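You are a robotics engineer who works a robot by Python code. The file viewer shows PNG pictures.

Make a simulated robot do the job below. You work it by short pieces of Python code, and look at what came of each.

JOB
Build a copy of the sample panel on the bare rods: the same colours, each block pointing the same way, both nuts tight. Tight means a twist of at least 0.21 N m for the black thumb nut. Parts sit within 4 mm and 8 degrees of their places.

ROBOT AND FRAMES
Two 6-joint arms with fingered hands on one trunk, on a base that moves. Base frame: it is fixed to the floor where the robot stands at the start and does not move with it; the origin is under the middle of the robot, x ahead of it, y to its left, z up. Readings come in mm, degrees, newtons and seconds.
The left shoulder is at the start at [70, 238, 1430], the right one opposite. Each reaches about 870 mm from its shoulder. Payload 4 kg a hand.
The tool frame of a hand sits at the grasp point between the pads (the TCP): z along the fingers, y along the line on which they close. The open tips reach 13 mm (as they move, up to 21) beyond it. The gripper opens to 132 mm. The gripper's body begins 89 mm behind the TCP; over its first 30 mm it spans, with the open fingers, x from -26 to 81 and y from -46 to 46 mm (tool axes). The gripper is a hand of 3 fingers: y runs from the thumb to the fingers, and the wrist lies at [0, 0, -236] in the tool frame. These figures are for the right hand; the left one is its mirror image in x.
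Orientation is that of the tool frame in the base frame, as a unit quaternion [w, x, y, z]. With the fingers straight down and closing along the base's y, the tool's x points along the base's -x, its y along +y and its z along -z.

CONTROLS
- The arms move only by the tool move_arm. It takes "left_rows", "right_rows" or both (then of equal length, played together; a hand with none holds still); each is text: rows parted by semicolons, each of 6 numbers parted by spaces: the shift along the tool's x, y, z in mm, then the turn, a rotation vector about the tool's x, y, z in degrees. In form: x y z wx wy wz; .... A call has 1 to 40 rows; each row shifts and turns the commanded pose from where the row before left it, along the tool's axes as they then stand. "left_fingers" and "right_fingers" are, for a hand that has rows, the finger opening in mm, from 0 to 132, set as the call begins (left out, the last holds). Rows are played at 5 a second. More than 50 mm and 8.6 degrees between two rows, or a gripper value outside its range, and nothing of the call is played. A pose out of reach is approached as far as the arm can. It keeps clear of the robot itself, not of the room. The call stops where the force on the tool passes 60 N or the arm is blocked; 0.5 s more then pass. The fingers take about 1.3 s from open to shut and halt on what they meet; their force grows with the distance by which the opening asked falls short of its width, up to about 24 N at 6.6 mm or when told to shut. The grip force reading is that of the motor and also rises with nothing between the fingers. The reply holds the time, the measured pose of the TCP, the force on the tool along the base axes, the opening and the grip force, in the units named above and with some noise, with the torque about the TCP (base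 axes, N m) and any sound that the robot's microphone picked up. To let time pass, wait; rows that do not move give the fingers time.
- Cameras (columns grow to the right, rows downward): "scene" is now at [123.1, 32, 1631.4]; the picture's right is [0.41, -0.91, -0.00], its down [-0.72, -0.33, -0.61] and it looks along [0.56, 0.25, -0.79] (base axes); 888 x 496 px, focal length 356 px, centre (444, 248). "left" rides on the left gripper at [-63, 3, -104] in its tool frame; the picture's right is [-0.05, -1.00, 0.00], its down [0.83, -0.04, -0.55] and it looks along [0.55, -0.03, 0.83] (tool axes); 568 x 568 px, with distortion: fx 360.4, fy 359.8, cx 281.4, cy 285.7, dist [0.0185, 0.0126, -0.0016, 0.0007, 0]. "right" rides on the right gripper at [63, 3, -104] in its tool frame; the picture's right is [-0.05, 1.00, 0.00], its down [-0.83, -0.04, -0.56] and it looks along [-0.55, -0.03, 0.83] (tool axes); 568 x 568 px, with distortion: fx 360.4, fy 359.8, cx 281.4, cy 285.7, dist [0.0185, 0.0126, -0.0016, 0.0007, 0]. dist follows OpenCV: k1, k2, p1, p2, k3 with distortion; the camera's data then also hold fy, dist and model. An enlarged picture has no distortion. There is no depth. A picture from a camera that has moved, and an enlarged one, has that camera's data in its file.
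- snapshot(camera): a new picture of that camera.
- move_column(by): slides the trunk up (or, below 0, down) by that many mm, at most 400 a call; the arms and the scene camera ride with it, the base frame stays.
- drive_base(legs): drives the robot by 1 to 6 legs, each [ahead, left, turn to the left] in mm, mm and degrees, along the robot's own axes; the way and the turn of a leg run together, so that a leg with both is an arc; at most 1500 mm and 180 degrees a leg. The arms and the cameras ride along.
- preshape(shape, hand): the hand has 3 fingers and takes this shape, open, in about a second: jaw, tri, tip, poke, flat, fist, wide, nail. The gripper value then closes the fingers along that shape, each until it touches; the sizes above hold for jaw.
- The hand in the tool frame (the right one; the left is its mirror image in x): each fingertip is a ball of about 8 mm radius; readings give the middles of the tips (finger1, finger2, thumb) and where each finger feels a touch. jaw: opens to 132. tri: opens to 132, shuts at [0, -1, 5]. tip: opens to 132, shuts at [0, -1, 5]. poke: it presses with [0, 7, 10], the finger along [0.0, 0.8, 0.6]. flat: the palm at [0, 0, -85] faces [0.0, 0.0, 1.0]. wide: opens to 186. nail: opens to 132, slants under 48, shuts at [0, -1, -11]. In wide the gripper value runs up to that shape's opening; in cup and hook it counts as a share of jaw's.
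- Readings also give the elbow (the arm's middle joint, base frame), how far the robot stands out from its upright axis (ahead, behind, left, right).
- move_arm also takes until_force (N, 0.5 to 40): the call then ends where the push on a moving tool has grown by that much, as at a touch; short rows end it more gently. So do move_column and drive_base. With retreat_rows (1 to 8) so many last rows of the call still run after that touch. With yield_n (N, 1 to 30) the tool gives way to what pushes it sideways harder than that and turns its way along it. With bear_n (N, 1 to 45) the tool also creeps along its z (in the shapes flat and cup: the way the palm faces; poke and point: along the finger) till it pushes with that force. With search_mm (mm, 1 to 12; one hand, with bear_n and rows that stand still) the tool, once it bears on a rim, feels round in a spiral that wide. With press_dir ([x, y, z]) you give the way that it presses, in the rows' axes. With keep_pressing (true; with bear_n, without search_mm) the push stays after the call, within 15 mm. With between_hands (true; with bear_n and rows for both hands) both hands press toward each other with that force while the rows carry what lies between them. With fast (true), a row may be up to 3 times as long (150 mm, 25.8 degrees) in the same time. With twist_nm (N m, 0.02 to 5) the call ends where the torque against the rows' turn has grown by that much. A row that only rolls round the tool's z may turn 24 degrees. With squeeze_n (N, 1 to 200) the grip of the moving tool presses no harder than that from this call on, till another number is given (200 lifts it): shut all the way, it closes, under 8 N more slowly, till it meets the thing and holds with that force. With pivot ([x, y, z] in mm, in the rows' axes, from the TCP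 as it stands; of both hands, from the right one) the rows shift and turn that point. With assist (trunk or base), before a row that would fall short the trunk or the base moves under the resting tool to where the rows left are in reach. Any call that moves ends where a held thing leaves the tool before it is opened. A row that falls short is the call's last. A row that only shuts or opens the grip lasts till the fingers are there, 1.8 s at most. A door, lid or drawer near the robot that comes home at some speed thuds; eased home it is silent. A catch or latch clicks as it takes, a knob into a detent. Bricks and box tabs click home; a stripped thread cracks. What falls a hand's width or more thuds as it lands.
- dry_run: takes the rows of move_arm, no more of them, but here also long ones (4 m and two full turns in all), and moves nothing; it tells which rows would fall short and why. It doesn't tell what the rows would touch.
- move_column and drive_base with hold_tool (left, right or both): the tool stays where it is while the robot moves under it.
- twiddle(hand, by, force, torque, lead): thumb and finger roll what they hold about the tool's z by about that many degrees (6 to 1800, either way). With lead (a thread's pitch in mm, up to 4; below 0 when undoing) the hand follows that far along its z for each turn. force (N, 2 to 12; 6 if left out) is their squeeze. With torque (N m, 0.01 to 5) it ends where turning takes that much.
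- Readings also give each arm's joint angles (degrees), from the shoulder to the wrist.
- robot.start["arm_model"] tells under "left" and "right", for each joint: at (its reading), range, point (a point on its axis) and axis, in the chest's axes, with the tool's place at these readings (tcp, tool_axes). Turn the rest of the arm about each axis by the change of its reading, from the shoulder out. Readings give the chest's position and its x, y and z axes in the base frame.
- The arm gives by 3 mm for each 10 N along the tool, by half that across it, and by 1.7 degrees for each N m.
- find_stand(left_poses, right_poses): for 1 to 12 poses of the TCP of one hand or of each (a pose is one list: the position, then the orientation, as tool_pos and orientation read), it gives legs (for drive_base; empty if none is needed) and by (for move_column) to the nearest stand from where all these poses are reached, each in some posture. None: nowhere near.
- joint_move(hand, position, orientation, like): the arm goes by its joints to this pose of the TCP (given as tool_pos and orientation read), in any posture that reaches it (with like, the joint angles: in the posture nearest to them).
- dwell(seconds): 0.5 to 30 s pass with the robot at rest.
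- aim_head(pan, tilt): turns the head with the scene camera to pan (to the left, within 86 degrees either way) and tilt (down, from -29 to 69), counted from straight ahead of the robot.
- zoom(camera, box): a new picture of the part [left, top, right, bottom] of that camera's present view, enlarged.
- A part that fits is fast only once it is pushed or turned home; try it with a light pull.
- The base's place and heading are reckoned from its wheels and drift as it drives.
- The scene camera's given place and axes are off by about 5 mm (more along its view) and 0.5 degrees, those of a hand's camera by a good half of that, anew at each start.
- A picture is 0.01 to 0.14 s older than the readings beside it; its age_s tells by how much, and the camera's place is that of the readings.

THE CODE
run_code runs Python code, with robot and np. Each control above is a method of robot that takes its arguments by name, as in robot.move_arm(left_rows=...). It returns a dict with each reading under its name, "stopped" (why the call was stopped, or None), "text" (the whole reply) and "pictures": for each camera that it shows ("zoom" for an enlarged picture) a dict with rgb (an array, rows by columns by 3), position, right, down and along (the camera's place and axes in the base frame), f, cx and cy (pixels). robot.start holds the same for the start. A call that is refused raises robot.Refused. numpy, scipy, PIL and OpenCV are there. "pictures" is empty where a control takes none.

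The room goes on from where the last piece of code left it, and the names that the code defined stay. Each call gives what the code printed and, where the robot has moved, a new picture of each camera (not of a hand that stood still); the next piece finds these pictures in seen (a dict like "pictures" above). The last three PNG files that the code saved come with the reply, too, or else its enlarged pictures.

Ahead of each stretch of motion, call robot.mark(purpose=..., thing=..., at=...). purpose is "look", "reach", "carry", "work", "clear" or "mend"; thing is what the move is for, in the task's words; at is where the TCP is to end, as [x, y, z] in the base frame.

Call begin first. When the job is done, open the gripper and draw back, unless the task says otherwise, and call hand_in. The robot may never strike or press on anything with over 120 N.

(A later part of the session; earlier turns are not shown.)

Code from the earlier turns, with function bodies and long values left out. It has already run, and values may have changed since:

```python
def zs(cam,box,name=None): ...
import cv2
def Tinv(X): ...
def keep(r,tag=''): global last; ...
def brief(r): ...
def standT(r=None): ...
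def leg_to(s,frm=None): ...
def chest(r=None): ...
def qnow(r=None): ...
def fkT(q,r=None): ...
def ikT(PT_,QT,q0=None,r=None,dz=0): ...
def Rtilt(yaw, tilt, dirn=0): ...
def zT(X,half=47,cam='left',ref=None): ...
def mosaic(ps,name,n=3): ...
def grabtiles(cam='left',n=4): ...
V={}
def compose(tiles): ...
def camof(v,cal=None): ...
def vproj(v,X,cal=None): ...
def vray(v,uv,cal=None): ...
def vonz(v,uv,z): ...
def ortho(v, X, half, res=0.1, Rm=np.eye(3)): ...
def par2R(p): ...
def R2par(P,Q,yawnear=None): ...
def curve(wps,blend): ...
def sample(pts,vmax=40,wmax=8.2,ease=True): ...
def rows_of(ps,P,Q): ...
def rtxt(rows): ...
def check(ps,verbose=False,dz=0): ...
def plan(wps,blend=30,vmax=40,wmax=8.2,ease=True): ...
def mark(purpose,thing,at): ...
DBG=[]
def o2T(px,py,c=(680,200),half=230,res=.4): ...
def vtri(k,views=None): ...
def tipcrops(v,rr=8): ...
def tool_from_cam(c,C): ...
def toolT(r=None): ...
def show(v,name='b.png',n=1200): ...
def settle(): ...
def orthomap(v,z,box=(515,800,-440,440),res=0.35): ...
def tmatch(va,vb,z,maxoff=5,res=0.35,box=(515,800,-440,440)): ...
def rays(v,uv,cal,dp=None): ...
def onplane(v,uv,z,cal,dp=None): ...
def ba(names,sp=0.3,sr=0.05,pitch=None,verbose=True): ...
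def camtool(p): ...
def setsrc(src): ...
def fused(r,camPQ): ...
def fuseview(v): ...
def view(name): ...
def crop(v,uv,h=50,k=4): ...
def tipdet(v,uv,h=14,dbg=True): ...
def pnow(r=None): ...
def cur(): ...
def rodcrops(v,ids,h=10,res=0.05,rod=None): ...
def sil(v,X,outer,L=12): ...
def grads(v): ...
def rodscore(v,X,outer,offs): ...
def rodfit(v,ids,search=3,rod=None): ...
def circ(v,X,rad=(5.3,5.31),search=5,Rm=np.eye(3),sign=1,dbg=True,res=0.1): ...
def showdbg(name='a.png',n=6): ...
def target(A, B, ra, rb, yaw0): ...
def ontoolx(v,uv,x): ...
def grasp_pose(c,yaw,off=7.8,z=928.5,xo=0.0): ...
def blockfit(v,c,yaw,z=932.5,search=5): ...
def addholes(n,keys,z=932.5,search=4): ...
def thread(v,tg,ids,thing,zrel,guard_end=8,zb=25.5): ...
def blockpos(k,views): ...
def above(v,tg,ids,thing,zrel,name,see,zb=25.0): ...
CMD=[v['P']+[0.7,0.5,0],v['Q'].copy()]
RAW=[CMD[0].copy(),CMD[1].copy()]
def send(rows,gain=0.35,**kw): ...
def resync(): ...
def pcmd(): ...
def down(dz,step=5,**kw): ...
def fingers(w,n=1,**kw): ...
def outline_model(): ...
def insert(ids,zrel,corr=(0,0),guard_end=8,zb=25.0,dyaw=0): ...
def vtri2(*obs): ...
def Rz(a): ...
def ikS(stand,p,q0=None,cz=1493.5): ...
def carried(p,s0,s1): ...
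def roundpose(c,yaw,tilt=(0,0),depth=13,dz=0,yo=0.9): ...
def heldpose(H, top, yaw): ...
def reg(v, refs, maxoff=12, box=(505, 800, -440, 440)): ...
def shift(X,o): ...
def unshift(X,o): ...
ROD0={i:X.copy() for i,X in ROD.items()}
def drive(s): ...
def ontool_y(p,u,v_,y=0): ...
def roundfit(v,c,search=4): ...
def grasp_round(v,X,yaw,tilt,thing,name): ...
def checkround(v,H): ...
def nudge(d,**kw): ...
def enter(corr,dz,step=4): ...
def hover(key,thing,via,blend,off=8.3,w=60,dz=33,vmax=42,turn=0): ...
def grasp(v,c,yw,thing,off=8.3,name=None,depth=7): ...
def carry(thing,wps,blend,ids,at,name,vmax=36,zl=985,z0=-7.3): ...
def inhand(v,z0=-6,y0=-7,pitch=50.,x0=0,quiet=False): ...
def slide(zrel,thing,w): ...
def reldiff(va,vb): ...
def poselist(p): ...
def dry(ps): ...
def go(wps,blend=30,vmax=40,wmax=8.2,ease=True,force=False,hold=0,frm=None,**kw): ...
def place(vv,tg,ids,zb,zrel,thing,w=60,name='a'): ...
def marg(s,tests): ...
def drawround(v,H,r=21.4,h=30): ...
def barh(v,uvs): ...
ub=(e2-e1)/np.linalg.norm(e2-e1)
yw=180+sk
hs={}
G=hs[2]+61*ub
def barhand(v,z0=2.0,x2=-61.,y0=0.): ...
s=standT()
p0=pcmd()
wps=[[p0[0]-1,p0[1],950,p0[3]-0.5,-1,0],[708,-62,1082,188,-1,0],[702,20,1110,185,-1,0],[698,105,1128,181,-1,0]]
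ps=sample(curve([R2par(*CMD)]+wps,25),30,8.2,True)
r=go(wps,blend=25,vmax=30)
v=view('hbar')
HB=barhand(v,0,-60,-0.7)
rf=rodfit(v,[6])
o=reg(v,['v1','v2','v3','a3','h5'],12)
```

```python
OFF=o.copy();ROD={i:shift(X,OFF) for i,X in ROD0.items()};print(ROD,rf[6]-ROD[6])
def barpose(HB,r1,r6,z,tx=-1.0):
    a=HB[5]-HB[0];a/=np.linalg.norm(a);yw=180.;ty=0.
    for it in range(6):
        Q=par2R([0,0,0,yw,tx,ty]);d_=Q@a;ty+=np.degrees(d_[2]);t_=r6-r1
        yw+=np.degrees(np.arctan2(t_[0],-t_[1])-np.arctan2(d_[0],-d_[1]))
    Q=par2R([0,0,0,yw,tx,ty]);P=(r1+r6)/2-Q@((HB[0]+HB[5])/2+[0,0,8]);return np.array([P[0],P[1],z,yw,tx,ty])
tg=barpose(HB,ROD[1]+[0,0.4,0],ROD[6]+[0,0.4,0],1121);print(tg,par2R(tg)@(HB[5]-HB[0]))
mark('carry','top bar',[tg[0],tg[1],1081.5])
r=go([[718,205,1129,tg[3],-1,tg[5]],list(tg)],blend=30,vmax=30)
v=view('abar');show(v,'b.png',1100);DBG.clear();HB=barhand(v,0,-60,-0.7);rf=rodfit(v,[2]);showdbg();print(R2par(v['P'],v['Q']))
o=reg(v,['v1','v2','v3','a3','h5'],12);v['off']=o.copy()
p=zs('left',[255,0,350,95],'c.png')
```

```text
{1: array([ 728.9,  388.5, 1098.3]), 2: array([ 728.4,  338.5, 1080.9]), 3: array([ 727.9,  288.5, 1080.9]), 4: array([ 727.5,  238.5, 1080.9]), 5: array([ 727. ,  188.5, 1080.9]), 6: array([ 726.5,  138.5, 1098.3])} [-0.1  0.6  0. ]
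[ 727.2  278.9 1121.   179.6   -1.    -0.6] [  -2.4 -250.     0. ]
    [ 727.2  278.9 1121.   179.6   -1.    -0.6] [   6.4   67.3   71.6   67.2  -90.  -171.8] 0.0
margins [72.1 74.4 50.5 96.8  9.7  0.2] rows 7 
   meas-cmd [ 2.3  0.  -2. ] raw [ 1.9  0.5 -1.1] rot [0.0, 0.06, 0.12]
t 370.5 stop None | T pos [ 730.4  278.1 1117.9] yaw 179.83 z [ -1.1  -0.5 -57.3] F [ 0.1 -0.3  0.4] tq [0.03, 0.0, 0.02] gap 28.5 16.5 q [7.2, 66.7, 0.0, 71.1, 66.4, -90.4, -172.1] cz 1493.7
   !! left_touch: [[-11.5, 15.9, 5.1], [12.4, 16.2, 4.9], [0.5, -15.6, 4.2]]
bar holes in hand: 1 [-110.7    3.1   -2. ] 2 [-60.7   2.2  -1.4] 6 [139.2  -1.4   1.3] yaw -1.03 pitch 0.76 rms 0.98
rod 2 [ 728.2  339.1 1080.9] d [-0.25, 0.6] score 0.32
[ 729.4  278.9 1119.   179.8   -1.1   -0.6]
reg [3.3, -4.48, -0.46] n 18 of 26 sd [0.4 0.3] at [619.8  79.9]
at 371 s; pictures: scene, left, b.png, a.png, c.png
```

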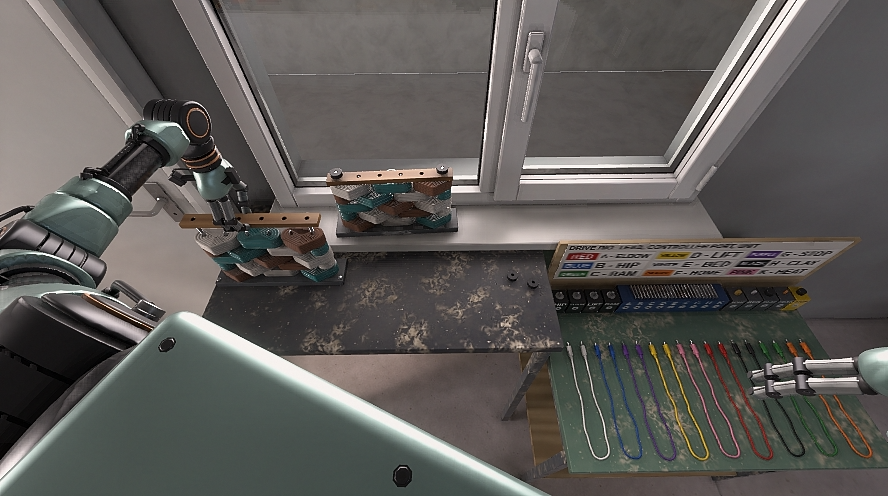

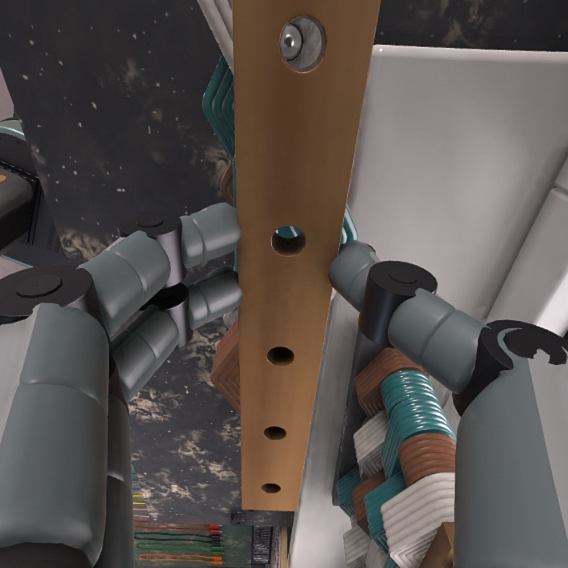

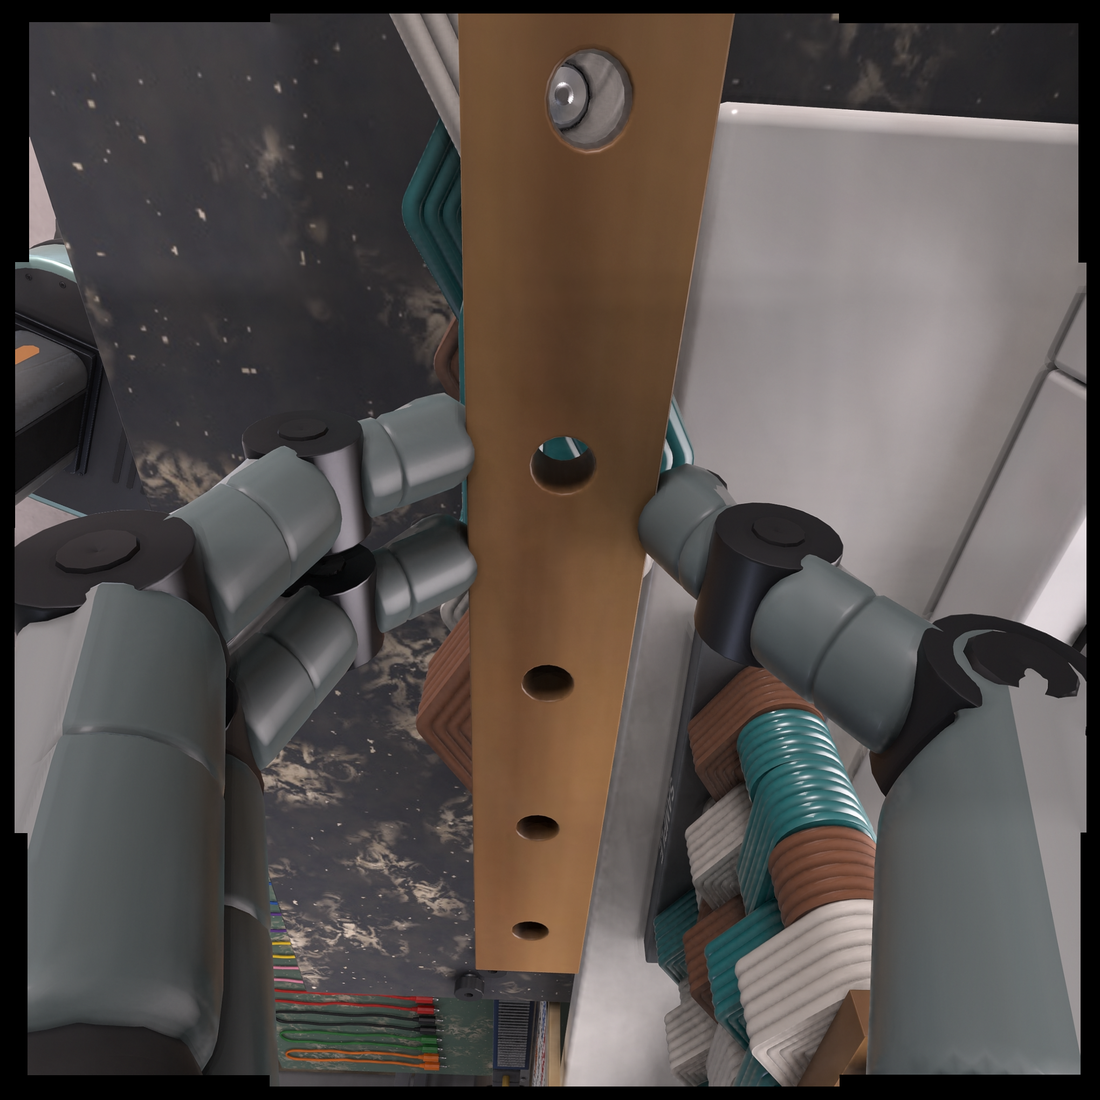

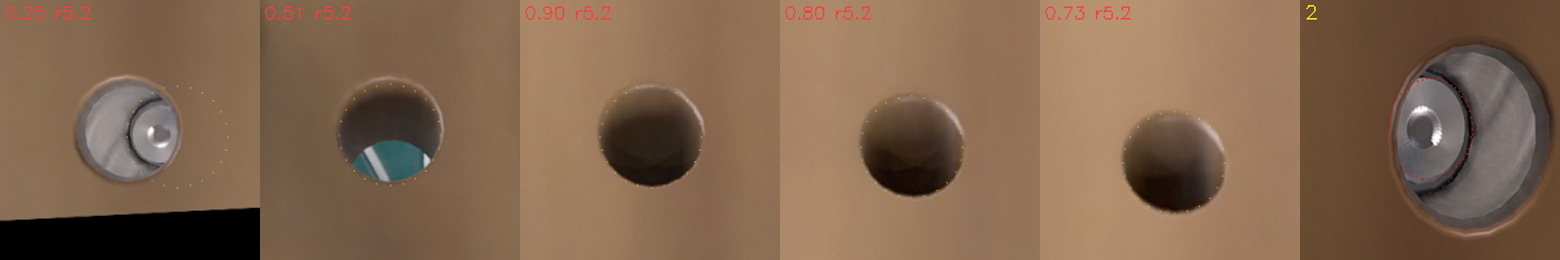

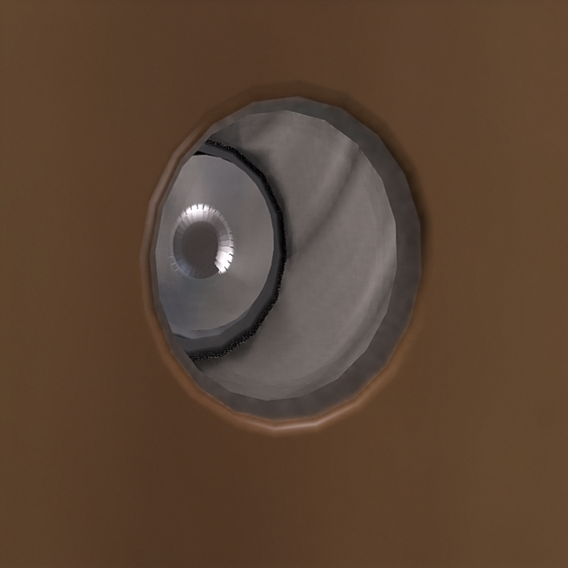

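```python
HBa=barhand(V['hbar'],0,-60,-0.7);DBG.clear()
def ends(v,HB,o,d=(0,0,0)):
    R_={i:shift(X,o)+d for i,X in ROD0.items()};out=[]
    for i in (1,2,6):
        W=v['P']+v['Q']@(HB[i-1]+[0,0,13]);out.append(W-R_[i]);print('hole',i,'bottom minus rod tip',np.round(W-R_[i],2).tolist())
    return out
X2=circ(v,rf[2],rad=(1.0,1.9),search=1.5,sign=0)[3];print(X2,rf[2],shift(ROD0[2],o))
ends(v,HBa,o,rf[2]-shift(ROD0[2],o));ends(v,HBa,OFF,rf[2]-shift(ROD0[2],OFF))
# direction of the sill's edge in this and earlier views as a check on the heading
def silldir(vv,Ys,z=947):
    P=[]
    for Y in Ys:
        xs=np.arange(770,792,0.1);uv=vproj(vv,np.c_[xs,np.full(len(xs),Y),np.full(len(xs),925.)]).astype(np.float32)
        g=cv2.remap(cv2.GaussianBlur(vv['rgb'],(0,0),1),uv[None,:,0],uv[None,:,1],cv2.INTER_LINEAR)[0,:,2].astype(float)
        gr=np.convolve(np.gradient(g),np.ones(5),'same');P.append((Y,round(xs[np.argmax(gr)],1),round(gr.max())))
    return P
for n in ('abar','hbar','h17','k17','a17'): print(n,silldir(V[n],[330,310,290,100,60,0,-60,-120,-200,-280,-360]))
print(r["left joints allow a turn about the tool's z of"],r['trunk travel left (down, up)']);showdbg()
```

```text
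bar holes in hand: 1 [-110.1   -1.1   -1. ] 2 [-60.1  -1.   -0.5] 6 [139.9  -0.4   1.5] yaw 0.17 pitch 0.57 rms 0.04
[ 727.3  339.1 1080.9] [ 728.2  339.1 1080.9] [ 727.9  339.5 1080.9]
hole 1 bottom minus rod tip [2.25, -0.23, 7.61]
hole 2 bottom minus rod tip [2.29, -0.23, 25.01]
hole 6 bottom minus rod tip [2.42, -0.23, 7.62]
hole 1 bottom minus rod tip [2.18, -0.23, 7.61]
hole 2 bottom minus rod tip [2.29, -0.23, 25.01]
hole 6 bottom minus rod tip [2.72, -0.23, 7.62]
abar [(330, np.float64(784.5), 24), (310, np.float64(783.7), 26), (290, np.float64(783.5), 34), (100, np.float64(782.0), 25), (60, np.float64(781.6), 18), (0, np.float64(781.1), 9), (-60, np.float64(780.6), 10), (-120, np.float64(780.1), 10), (-200, np.float64(779.4), 10), (-280, np.float64(782.6), 10), (-360, np.float64(775.8), 22)]
hbar [(330, np.float64(770.0), 0), (310, np.float64(770.0), 0), (290, np.float64(770.0), 0), (100, np.float64(791.4), 12), (60, np.float64(779.8), 36), (0, np.float64(790.7), 14), (-60, np.float64(778.6), 20), (-120, np.float64(778.3), 24), (-200, np.float64(777.6), 28), (-280, np.float64(777.1), 26), (-360, np.float64(776.4), 27)]
h17 [(330, np.float64(770.0), 0), (310, np.float64(770.0), 0), (290, np.float64(770.0), 0), (100, np.float64(783.5), 25), (60, np.float64(779.1), 32), (0, np.float64(778.1), 12), (-60, np.float64(778.2), 28), (-120, np.float64(777.6), 28), (-200, np.float64(776.9), 29), (-280, np.float64(776.3), 32), (-360, np.float64(775.7), 29)]
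k17 [(330, np.float64(770.0), 0), (310, np.float64(770.0), 0), (290, np.float64(770.0), 0), (100, np.float64(774.5), 7), (60, np.float64(782.7), 8), (0, np.float64(790.8), 6), (-60, np.float64(778.6), 30), (-120, np.float64(778.2), 34), (-200, np.float64(777.5), 31), (-280, np.float64(776.9), 32), (-360, np.float64(776.4), 29)]
a17 [(330, np.float64(770.0), 0), (310, np.float64(770.0), 0), (290, np.float64(770.0), 0), (100, np.float64(787.8), 5), (60, np.float64(777.8), 8), (0, np.float64(777.7), 6), (-60, np.float64(785.0), 2), (-120, np.float64(777.4), 31), (-200, np.float64(776.9), 30), (-280, np.float64(776.3), 30), (-360, np.float64(775.7), 28)]
[0.0, -340.0] [-940.0, 0.0]
at 371 s; pictures: a.png
```

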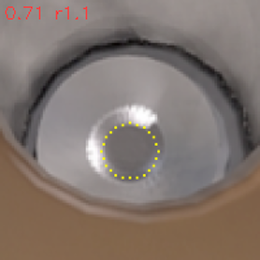

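```python
mark('carry','top bar',[726.3,279,1081.5])
r=nudge([-3.0,0.2,-1.0])
v=view('abar2');DBG.clear();print(R2par(v['P'],v['Q']))
o=reg(v,['v1','v2','v3','a3','h5'],12);v['off']=o.copy()
X2=circ(v,[727.3,339.1,1080.9],rad=(1.1,1.2),search=2,sign=0)[3];print(X2)
ends(v,HBa,o,X2-shift(ROD0[2],o));print(silldir(v,[310,290,100,60,0,-60,-120,-200]))
p=zs('left',[255,0,350,95],'c.png');showdbg()
```

```text
meas-cmd [ 1.7 -0.5 -1.3] raw [ 2.1  0.  -1.1] rot [-0.02, 0.04, 0.02]
t 371.1 stop None | T pos [ 728.5  278.4 1117.7] yaw 179.67 z [ -1.1  -0.5 -57.3] F [ 0.1  0.4 -0.5] tq [-0.01, 0.03, 0.0] gap 28.5 16.0 q [5.6, 67.6, 0.0, 71.8, 67.7, -89.4, -171.5] cz 1493.7
   !! left_touch: [[-11.4, 16.0, 5.5], [11.6, 15.7, 5.0], [-0.3, -15.5, 4.4]]
[ 726.7  278.6 1118.   179.7   -1.1   -0.6]
reg [3.3, -5.18, -0.48] n 21 of 28 sd [0.5 0.3] at [627.   82.1]
[ 727.6  338.7 1080.9]
hole 1 bottom minus rod tip [0.1, -0.06, 6.61]
hole 2 bottom minus rod tip [0.1, -0.06, 24.03]
hole 6 bottom minus rod tip [0.14, -0.06, 6.69]
[(310, np.float64(780.8), 25), (290, np.float64(780.6), 32), (100, np.float64(778.8), 22), (60, np.float64(778.5), 18), (0, np.float64(777.8), 8), (-60, np.float64(777.3), 7), (-120, np.float64(776.8), 8), (-200, np.float64(776.1), 7)]
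at 371 s; pictures: scene, left, c.png, a.png
```

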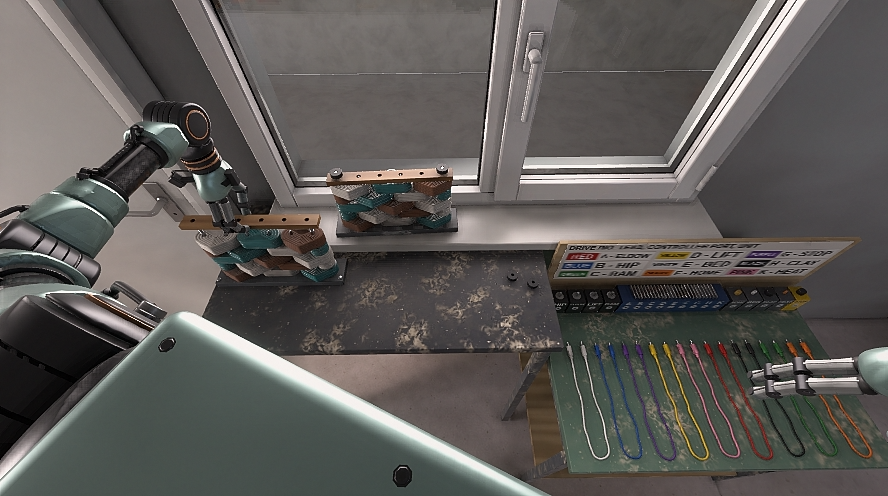

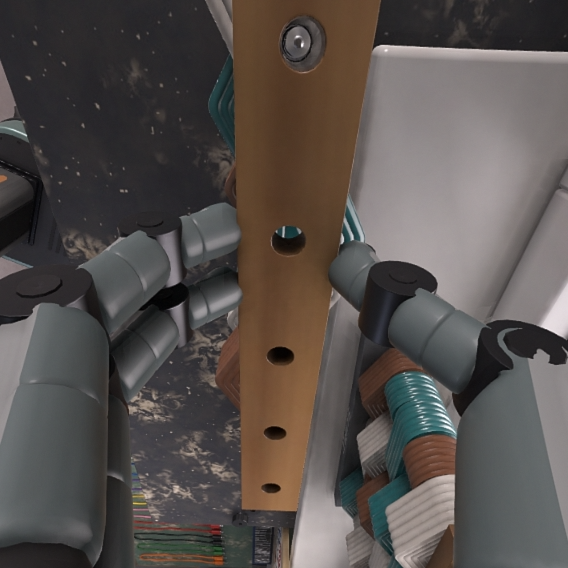

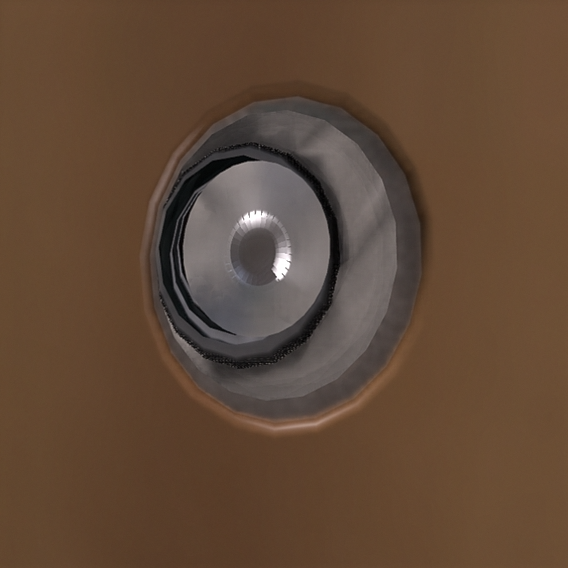

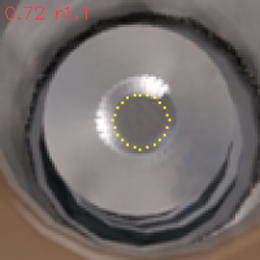

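```python
def column(by,**kw):
    P0,Q0=cur();r=keep(robot.move_column(by=by,**kw));settle();P1,Q1=cur()
    dz=by if not r['stopped'] else P1[2]-P0[2]
    for S in (CMD,RAW): S[0]=S[0]+[0,0,dz]
    brief(r)
    for ln in r['text'].split('\n'):
        if any(w_ in ln.lower() for w_ in ('sound','heard','bump','thud','click','touch','micro')): print('   !!',ln)
    return r
mark('carry','top bar',[726.7,278.6,1081.5])
r=column(-21,until_force=3.5)
v=view('abar3');print(R2par(v['P'],v['Q']));show(v,'b.png',1100)
p=zs('scene',[165,190,345,290],'c.png')
```

```text
t 373.2 stop None | T pos [ 726.7  279.2 1096.4] yaw 179.83 z [ -1.1  -0.5 -57.3] F [-0.1 -0.7 -0.8] tq [-0.01, 0.01, 0.0] gap 28.5 16.0 q [5.7, 67.2, 0.0, 71.6, 67.3, -89.3, -171.7] cz 1476.4
   !! left_touch: [[-11.3, 16.7, 5.2], [12.0, 15.9, 4.1], [-0.5, -15.9, 4.2]]
[ 726.5  279.3 1097.7  179.8   -1.1   -0.5]
at 373 s; pictures: scene, right, left, b.png, c.png
```

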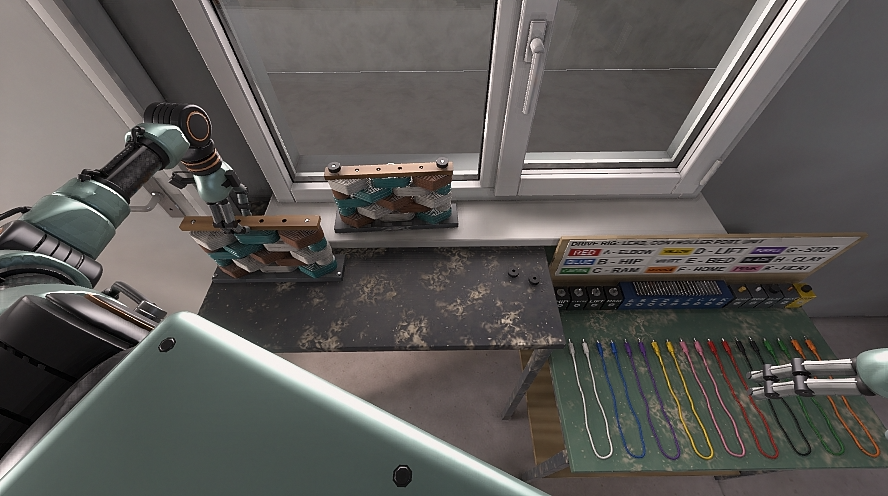

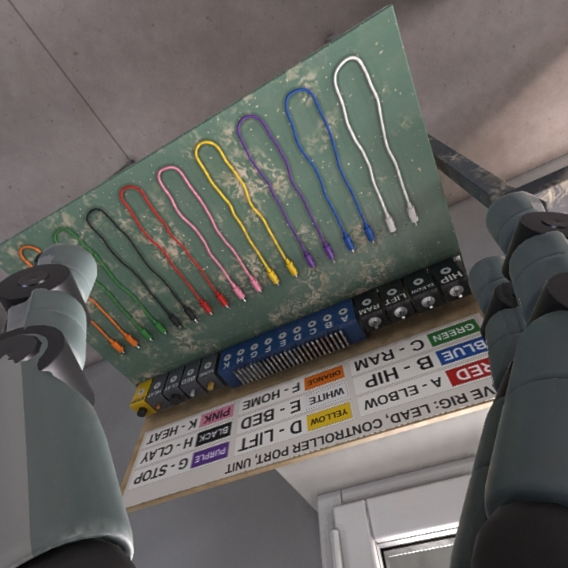

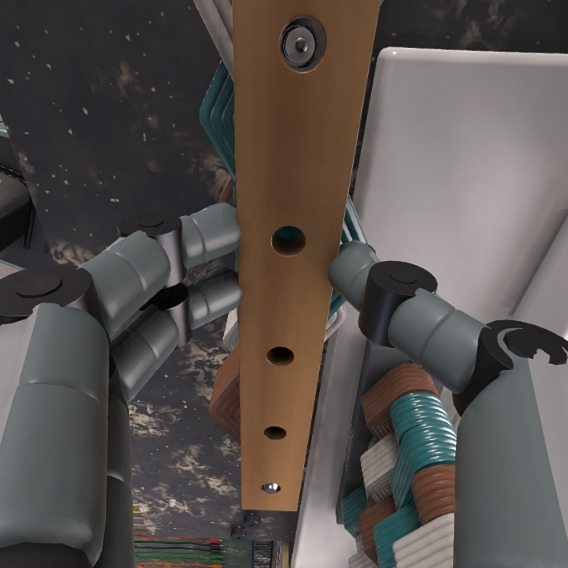

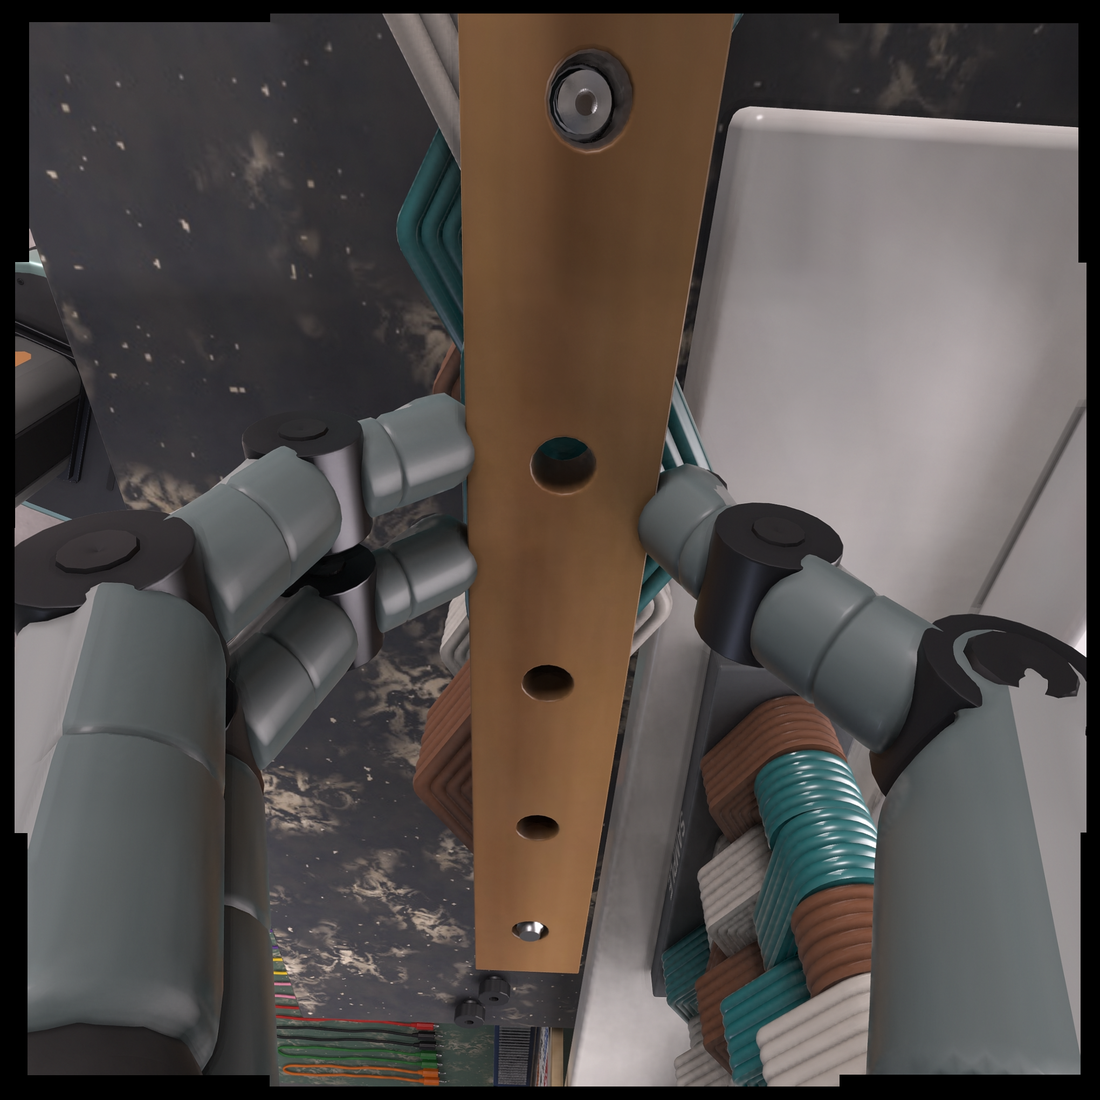

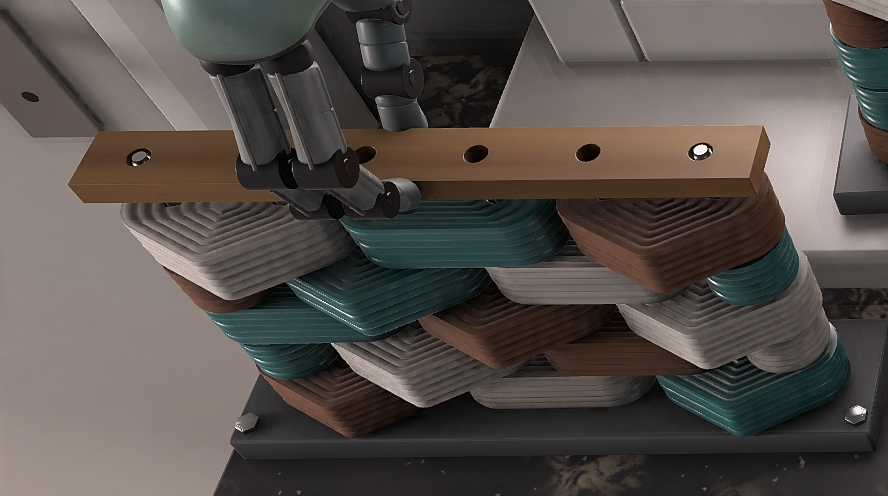

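```python
r=column(-17,until_force=3)
p=pnow();print(p)
if p[2]<1084.5:
    mark('clear','top bar',[726,278,1120])
    r=fingers(44,2)
v=view('kbar');print(R2par(v['P'],v['Q']));show(v,'b.png',1100)
p=zs('scene',[165,190,345,290],'c.png');DBG.clear();HBk=barhand(v,0,-60,-0.7);showdbg()
print([v['P']+v['Q']@h for h in HBk[[0,5]]])
```

```text
t 375.0 stop the force on the tool changed by as much as was asked; the commanded pose is now the measured one | T pos [ 725.7  278.8 1082.5] yaw 179.83 z [ -1.1  -0.5 -57.3] F [ 0.6 -0.1 -0.1] tq [-0.04, -0.02, 0.0] gap 28.5 16.1 q [5.5, 68.0, 0.0, 72.0, 68.1, -89.4, -171.4] cz 1456.0
   !! left_touch: [[-12.1, 15.8, 5.3], [11.9, 15.5, 5.2], [-0.2, -16.7, 3.9]]
[ 725.6  279.7 1082.8  179.7   -1.1   -0.6]
   meas-cmd [ 0.8  0.7 -0.6] raw [ 1.2  1.2 -0.4] rot [-0.07, 0.06, 0.03]
t 376.4 stop None | T pos [ 726.   278.8 1082.6] yaw 179.77 z [ -1.1  -0.6 -57.3] F [-0.6  0.   0. ] tq [0.03, 0.01, 0.0] gap 43.9 0.0 q [5.8, 67.8, 0.0, 71.7, 67.8, -89.6, -171.6] cz 1456.1
[ 725.7  279.8 1082.8  179.7   -1.1   -0.6]
bar holes in hand: 1 [-110.    -1.    -0.7] 2 [-60.   -0.8  -0.2] 6 [140.    0.1   1.6] yaw 0.25 pitch 0.52 rms 0.07
[array([ 727.3,  389.8, 1082.3]), array([ 724.8,  139.8, 1082.8])]
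at 376 s; pictures: scene, right, left, b.png, c.png, a.png
```

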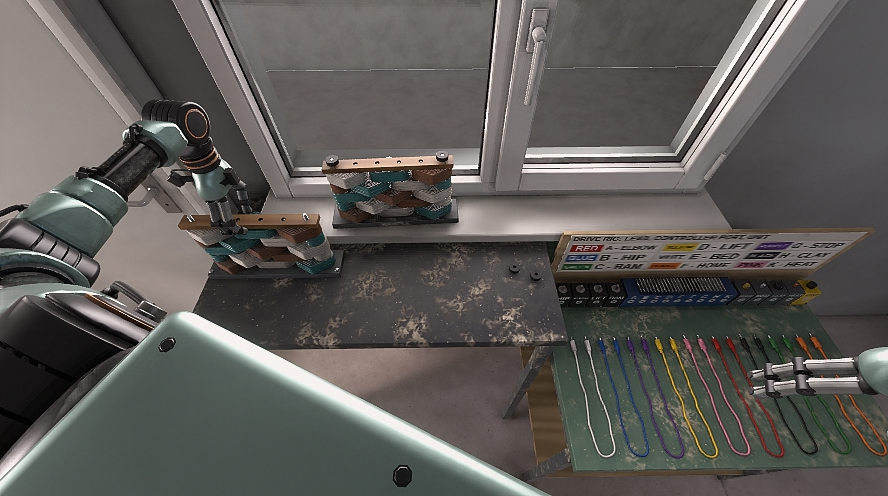

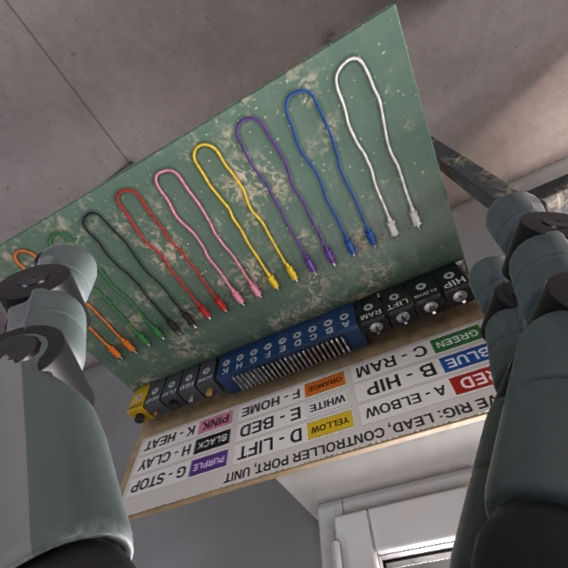

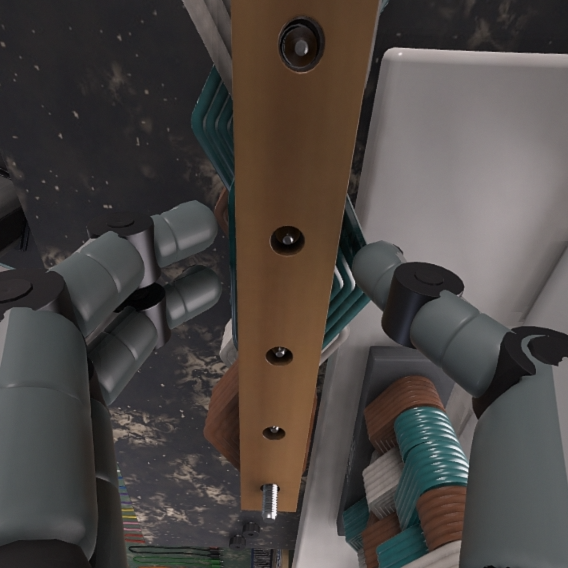

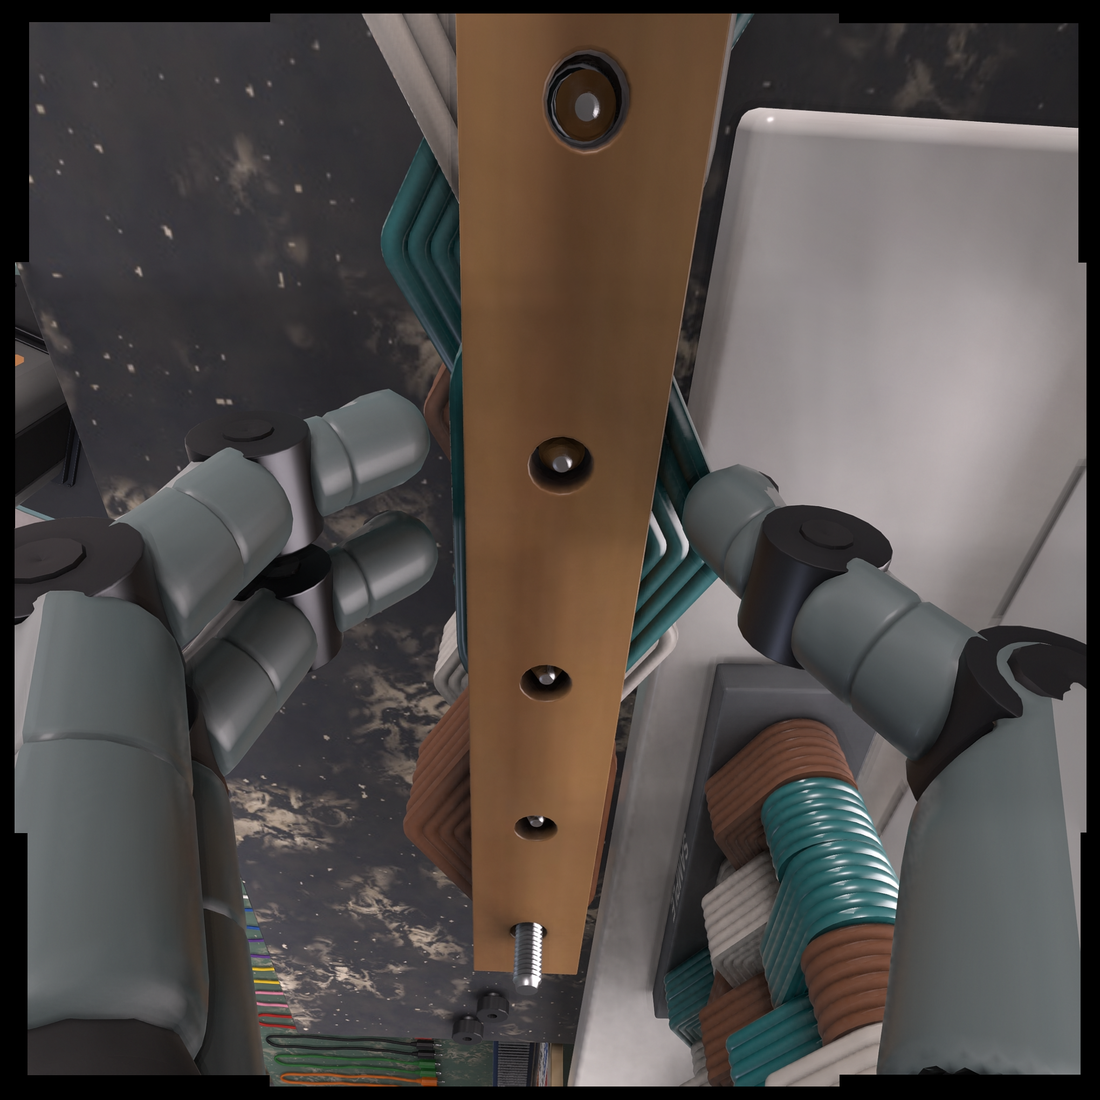

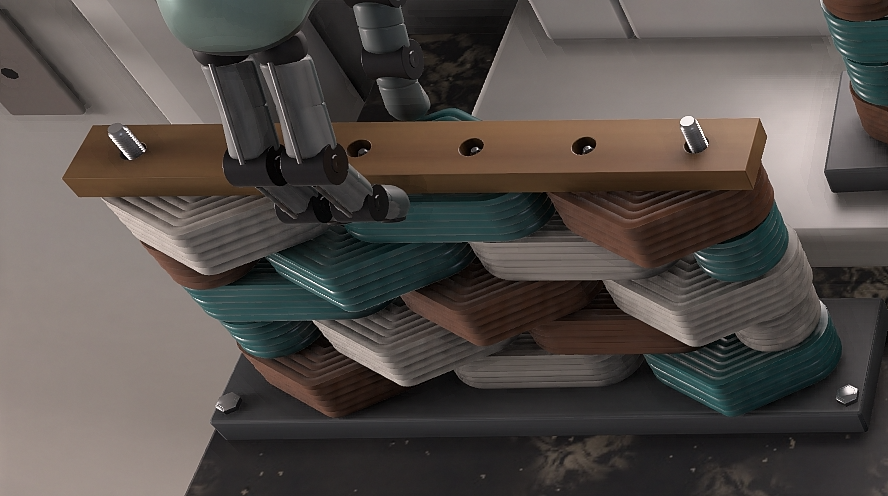

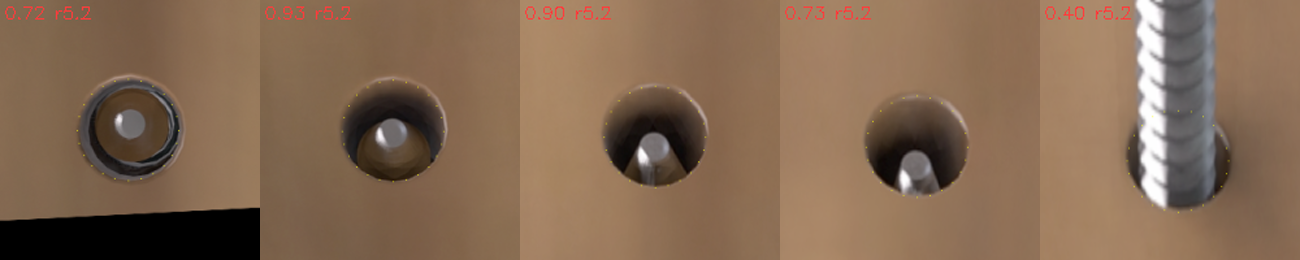

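```python
def crop(vv,X,half=24,n=420):
    c,C=camof(vv);d_=np.array(X,float)-c;D=np.linalg.norm(d_);z_=d_/D
    x_=np.cross(z_,[0,0,1.]);x_/=np.linalg.norm(x_);y_=np.cross(z_,x_)
    a=(np.arange(n)-(n-1)/2)*2*half/n;gx,gy=np.meshgrid(a,a)
    pts=np.array(X,float)+gx.reshape(-1,1)*x_+gy.reshape(-1,1)*y_
    uv=vproj(vv,pts).astype(np.float32).reshape(n,n,2);im=cv2.remap(vv['rgb'],uv[...,0],uv[...,1],cv2.INTER_CUBIC)
    return (255*(im/255.)**0.55).astype(np.uint8)
ims=[]
for n in ['q2','q3','pTr2','gTr2','pbar2','gbar']:
    vv=V[n];o=vv.get('off',V['pbar']['off'] if 'bar' in n else V['q2']['off'])
    for X in ([704,-338,912],[681,-388,912]):
        im=crop(vv,shift(X,o));cv2.putText(im,n,(5,20),0,0.7,(255,255,0),2);ims.append(im)
mosaic(ims,'a.png',4)
a=zs('scene',[315,145,355,180]);b=zs('scene',[422,140,462,175]);c_=zs('scene',[500,255,550,290])
mosaic([(255*(x['rgb']/255.)**0.7).astype(np.uint8) for x in (a,b,c_)],'b.png',2)
```

```text
at 376 s; pictures: a.png, b.png
```

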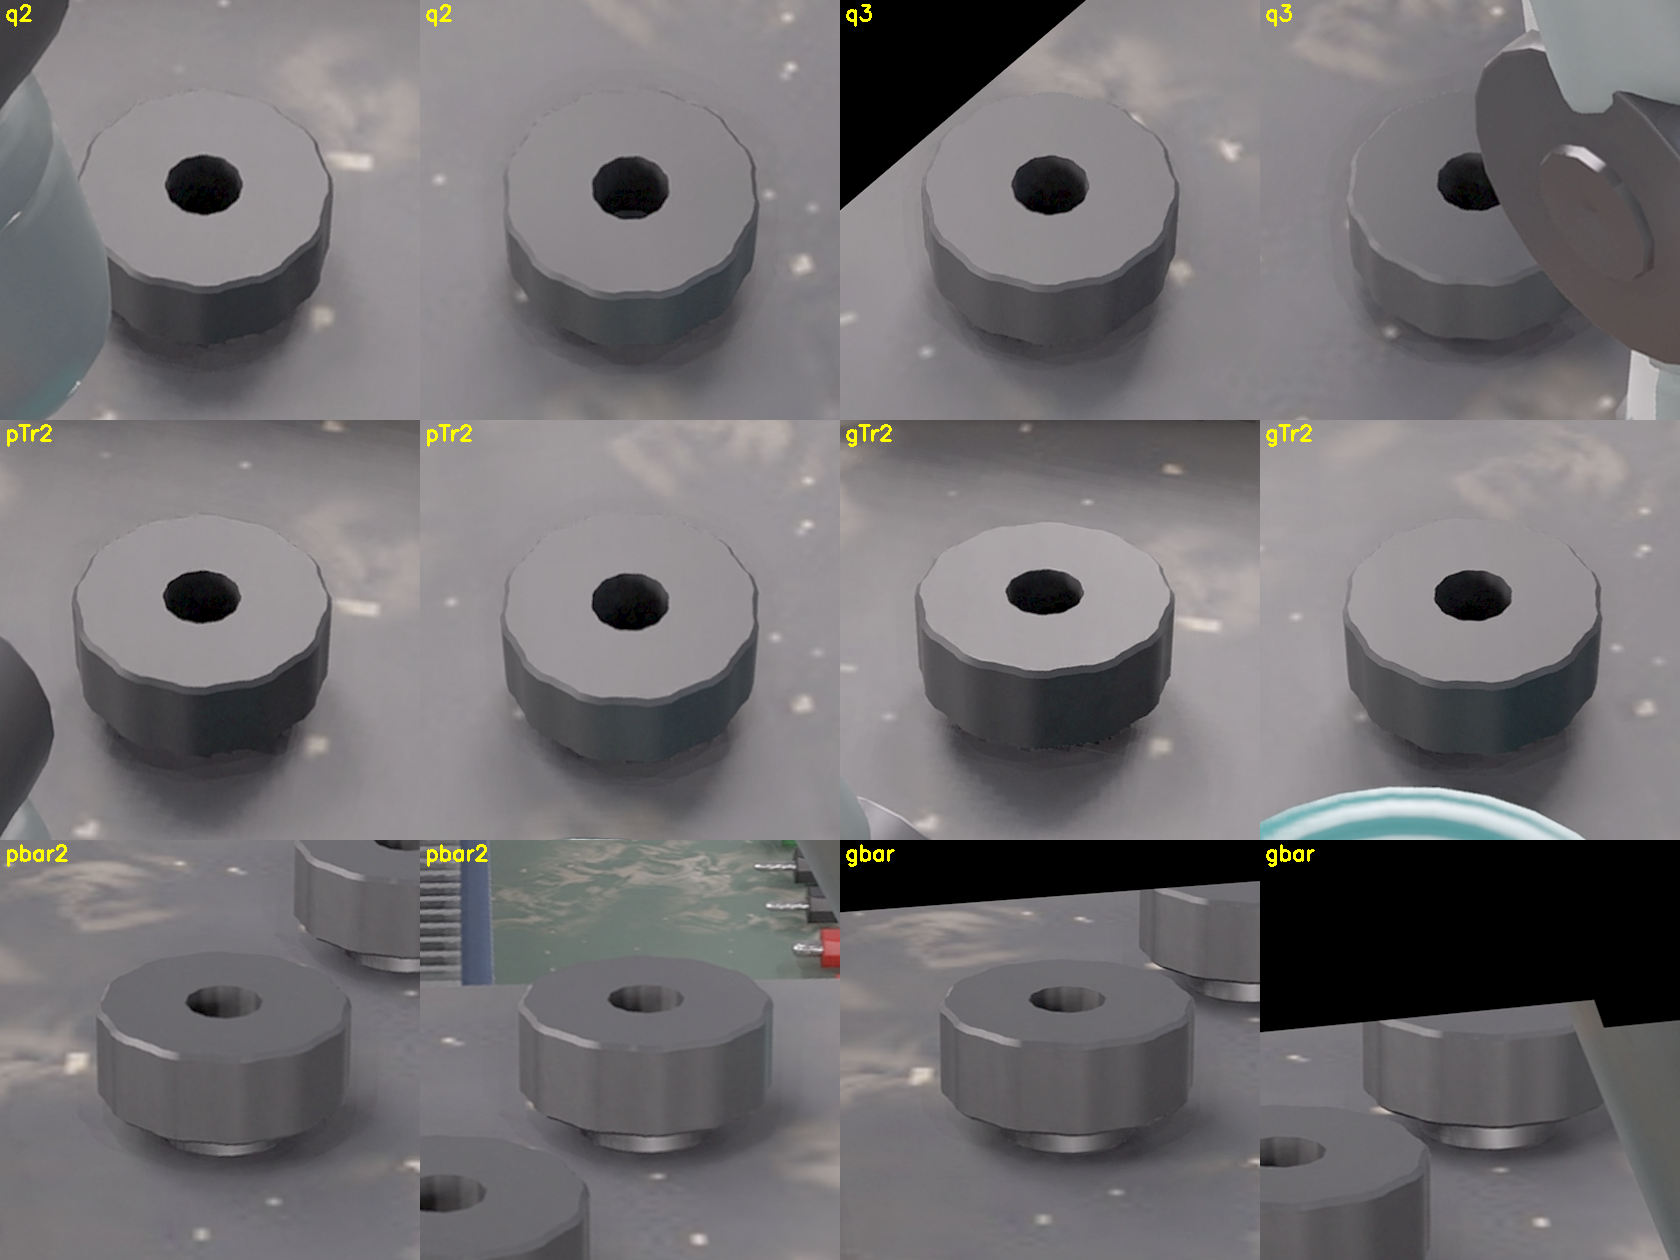

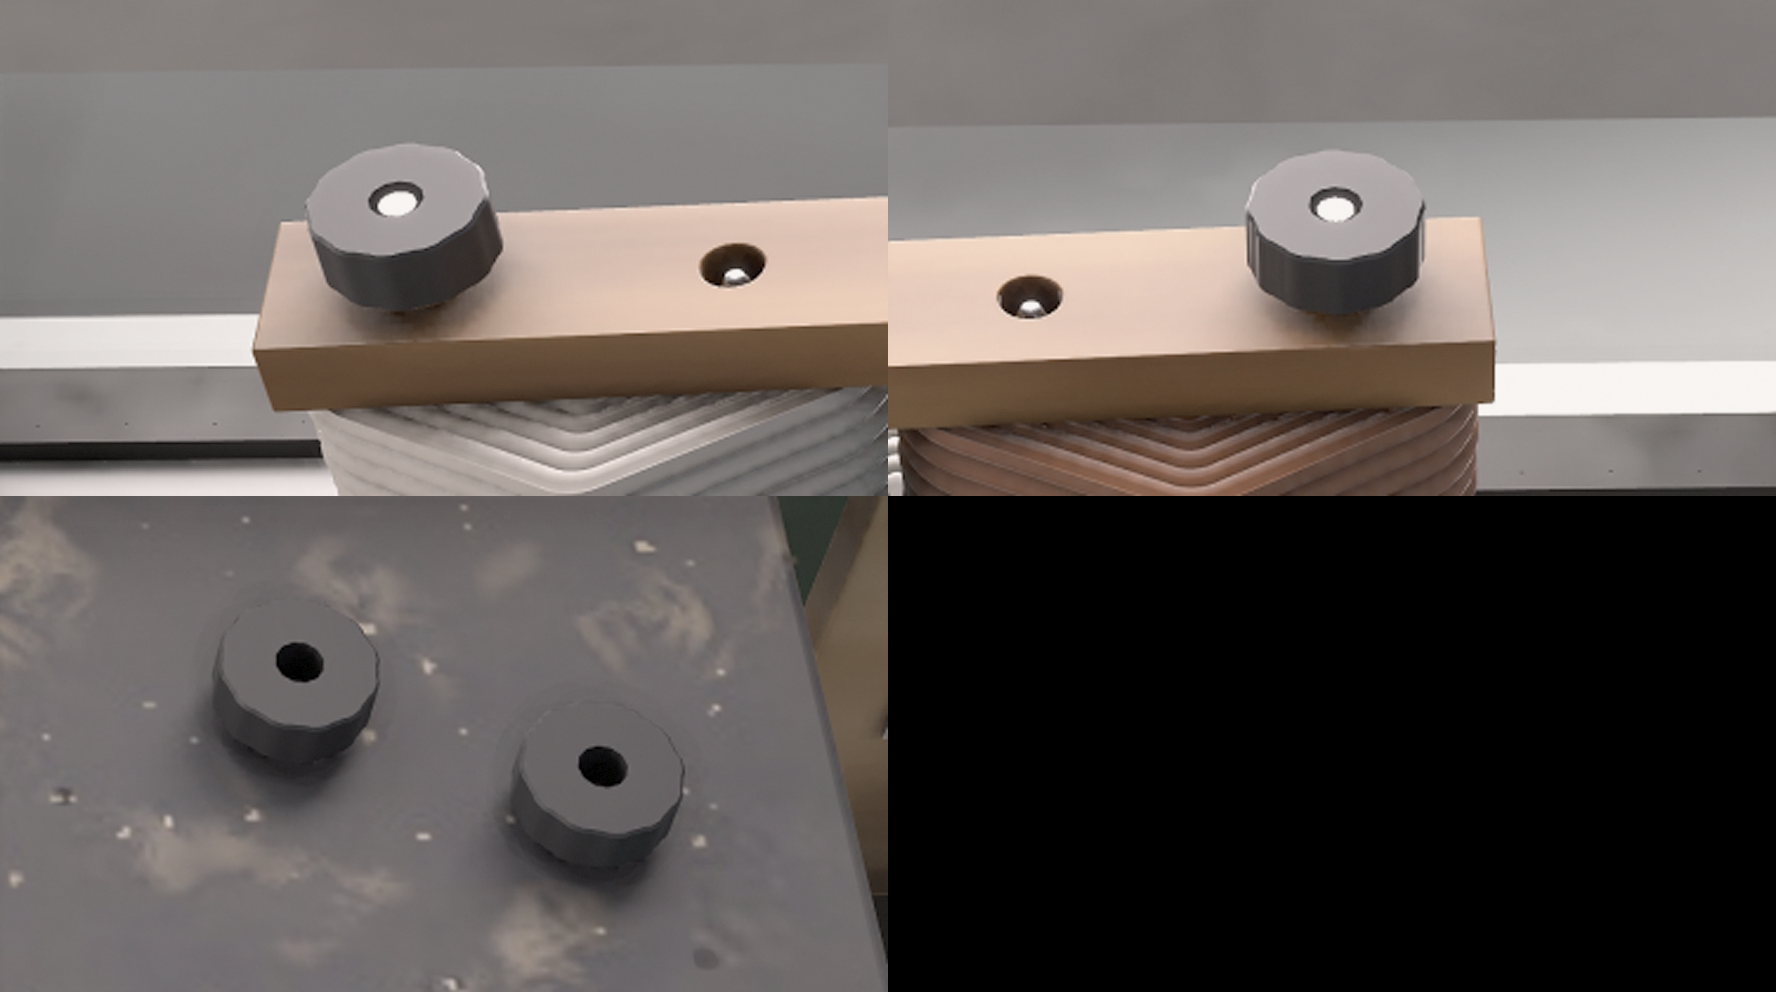

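```python
DBG.clear();NUT={}
for key,X0 in (('A',[704,-338,918.5]),('B',[681,-388,918.5])):
    rs=[]
    for n in (['q2','q3','pbar2'] if key=='A' else ['q2','pbar2']):
        vv=V[n];o=vv.get('off',V['pbar']['off'])
        uv,s_,rr,X=circ(vv,shift(X0,o),rad=(4.0,4.7),search=8);c=unshift(camof(vv)[0],o);X=unshift(X,o);print(key,n,X,round(rr,2),round(s_,2));rs.append((c,(X-c)/np.linalg.norm(X-c)))
    A_=sum(np.eye(3)-np.outer(d,d) for c,d in rs);b_=sum((np.eye(3)-np.outer(d,d))@c for c,d in rs);NUT[key]=np.linalg.solve(A_,b_);print(key,NUT[key])
showdbg()
mark('clear','top bar',[726,279,1121])
r=column(38)
r=keep(robot.preshape(shape='tip',hand='left'));brief(r);print(r['left_fingertips'],r['left_shape'],r['trunk travel left (down, up)'])
```

```text
A q2 [ 702.5 -337.5  918.5] 4.15 1.39
A q3 [ 702.4 -337.5  918.5] 4.3 1.3
A pbar2 [ 702.4 -337.2  918.5] 4.3 0.75
A [ 702.5 -337.4  918.4]
B q2 [ 679.6 -387.7  918.5] 4.15 1.28
B pbar2 [ 679.2 -387.4  918.5] 4.3 0.7
B [ 679.4 -387.6  918.6]
t 377.3 stop None | T pos [ 725.   279.4 1120.1] yaw 179.77 z [ -1.1  -0.6 -57.3] F [-0.1  0.3  0.6] tq [-0.04, 0.02, 0.01] gap 44.0 0.0 q [5.7, 67.6, 0.0, 71.7, 67.7, -89.5, -171.6] cz 1494.7
t 378.2 stop None | T pos [ 725.6  279.6 1119.8] yaw 179.83 z [ -1.1  -0.5 -57.3] F [-0.3  0.  -0.9] tq [0.02, -0.02, 0.0] gap 126.1 0.1 q [5.7, 67.8, 0.0, 71.7, 67.8, -89.6, -171.6] cz 1494.6
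[[-12.0, 72.1, 5.7], [11.7, 71.9, 6.2], [-0.5, -72.7, 5.0]] tip [-940.0, 0.0]
at 378 s; pictures: scene, right, left, a.png
```

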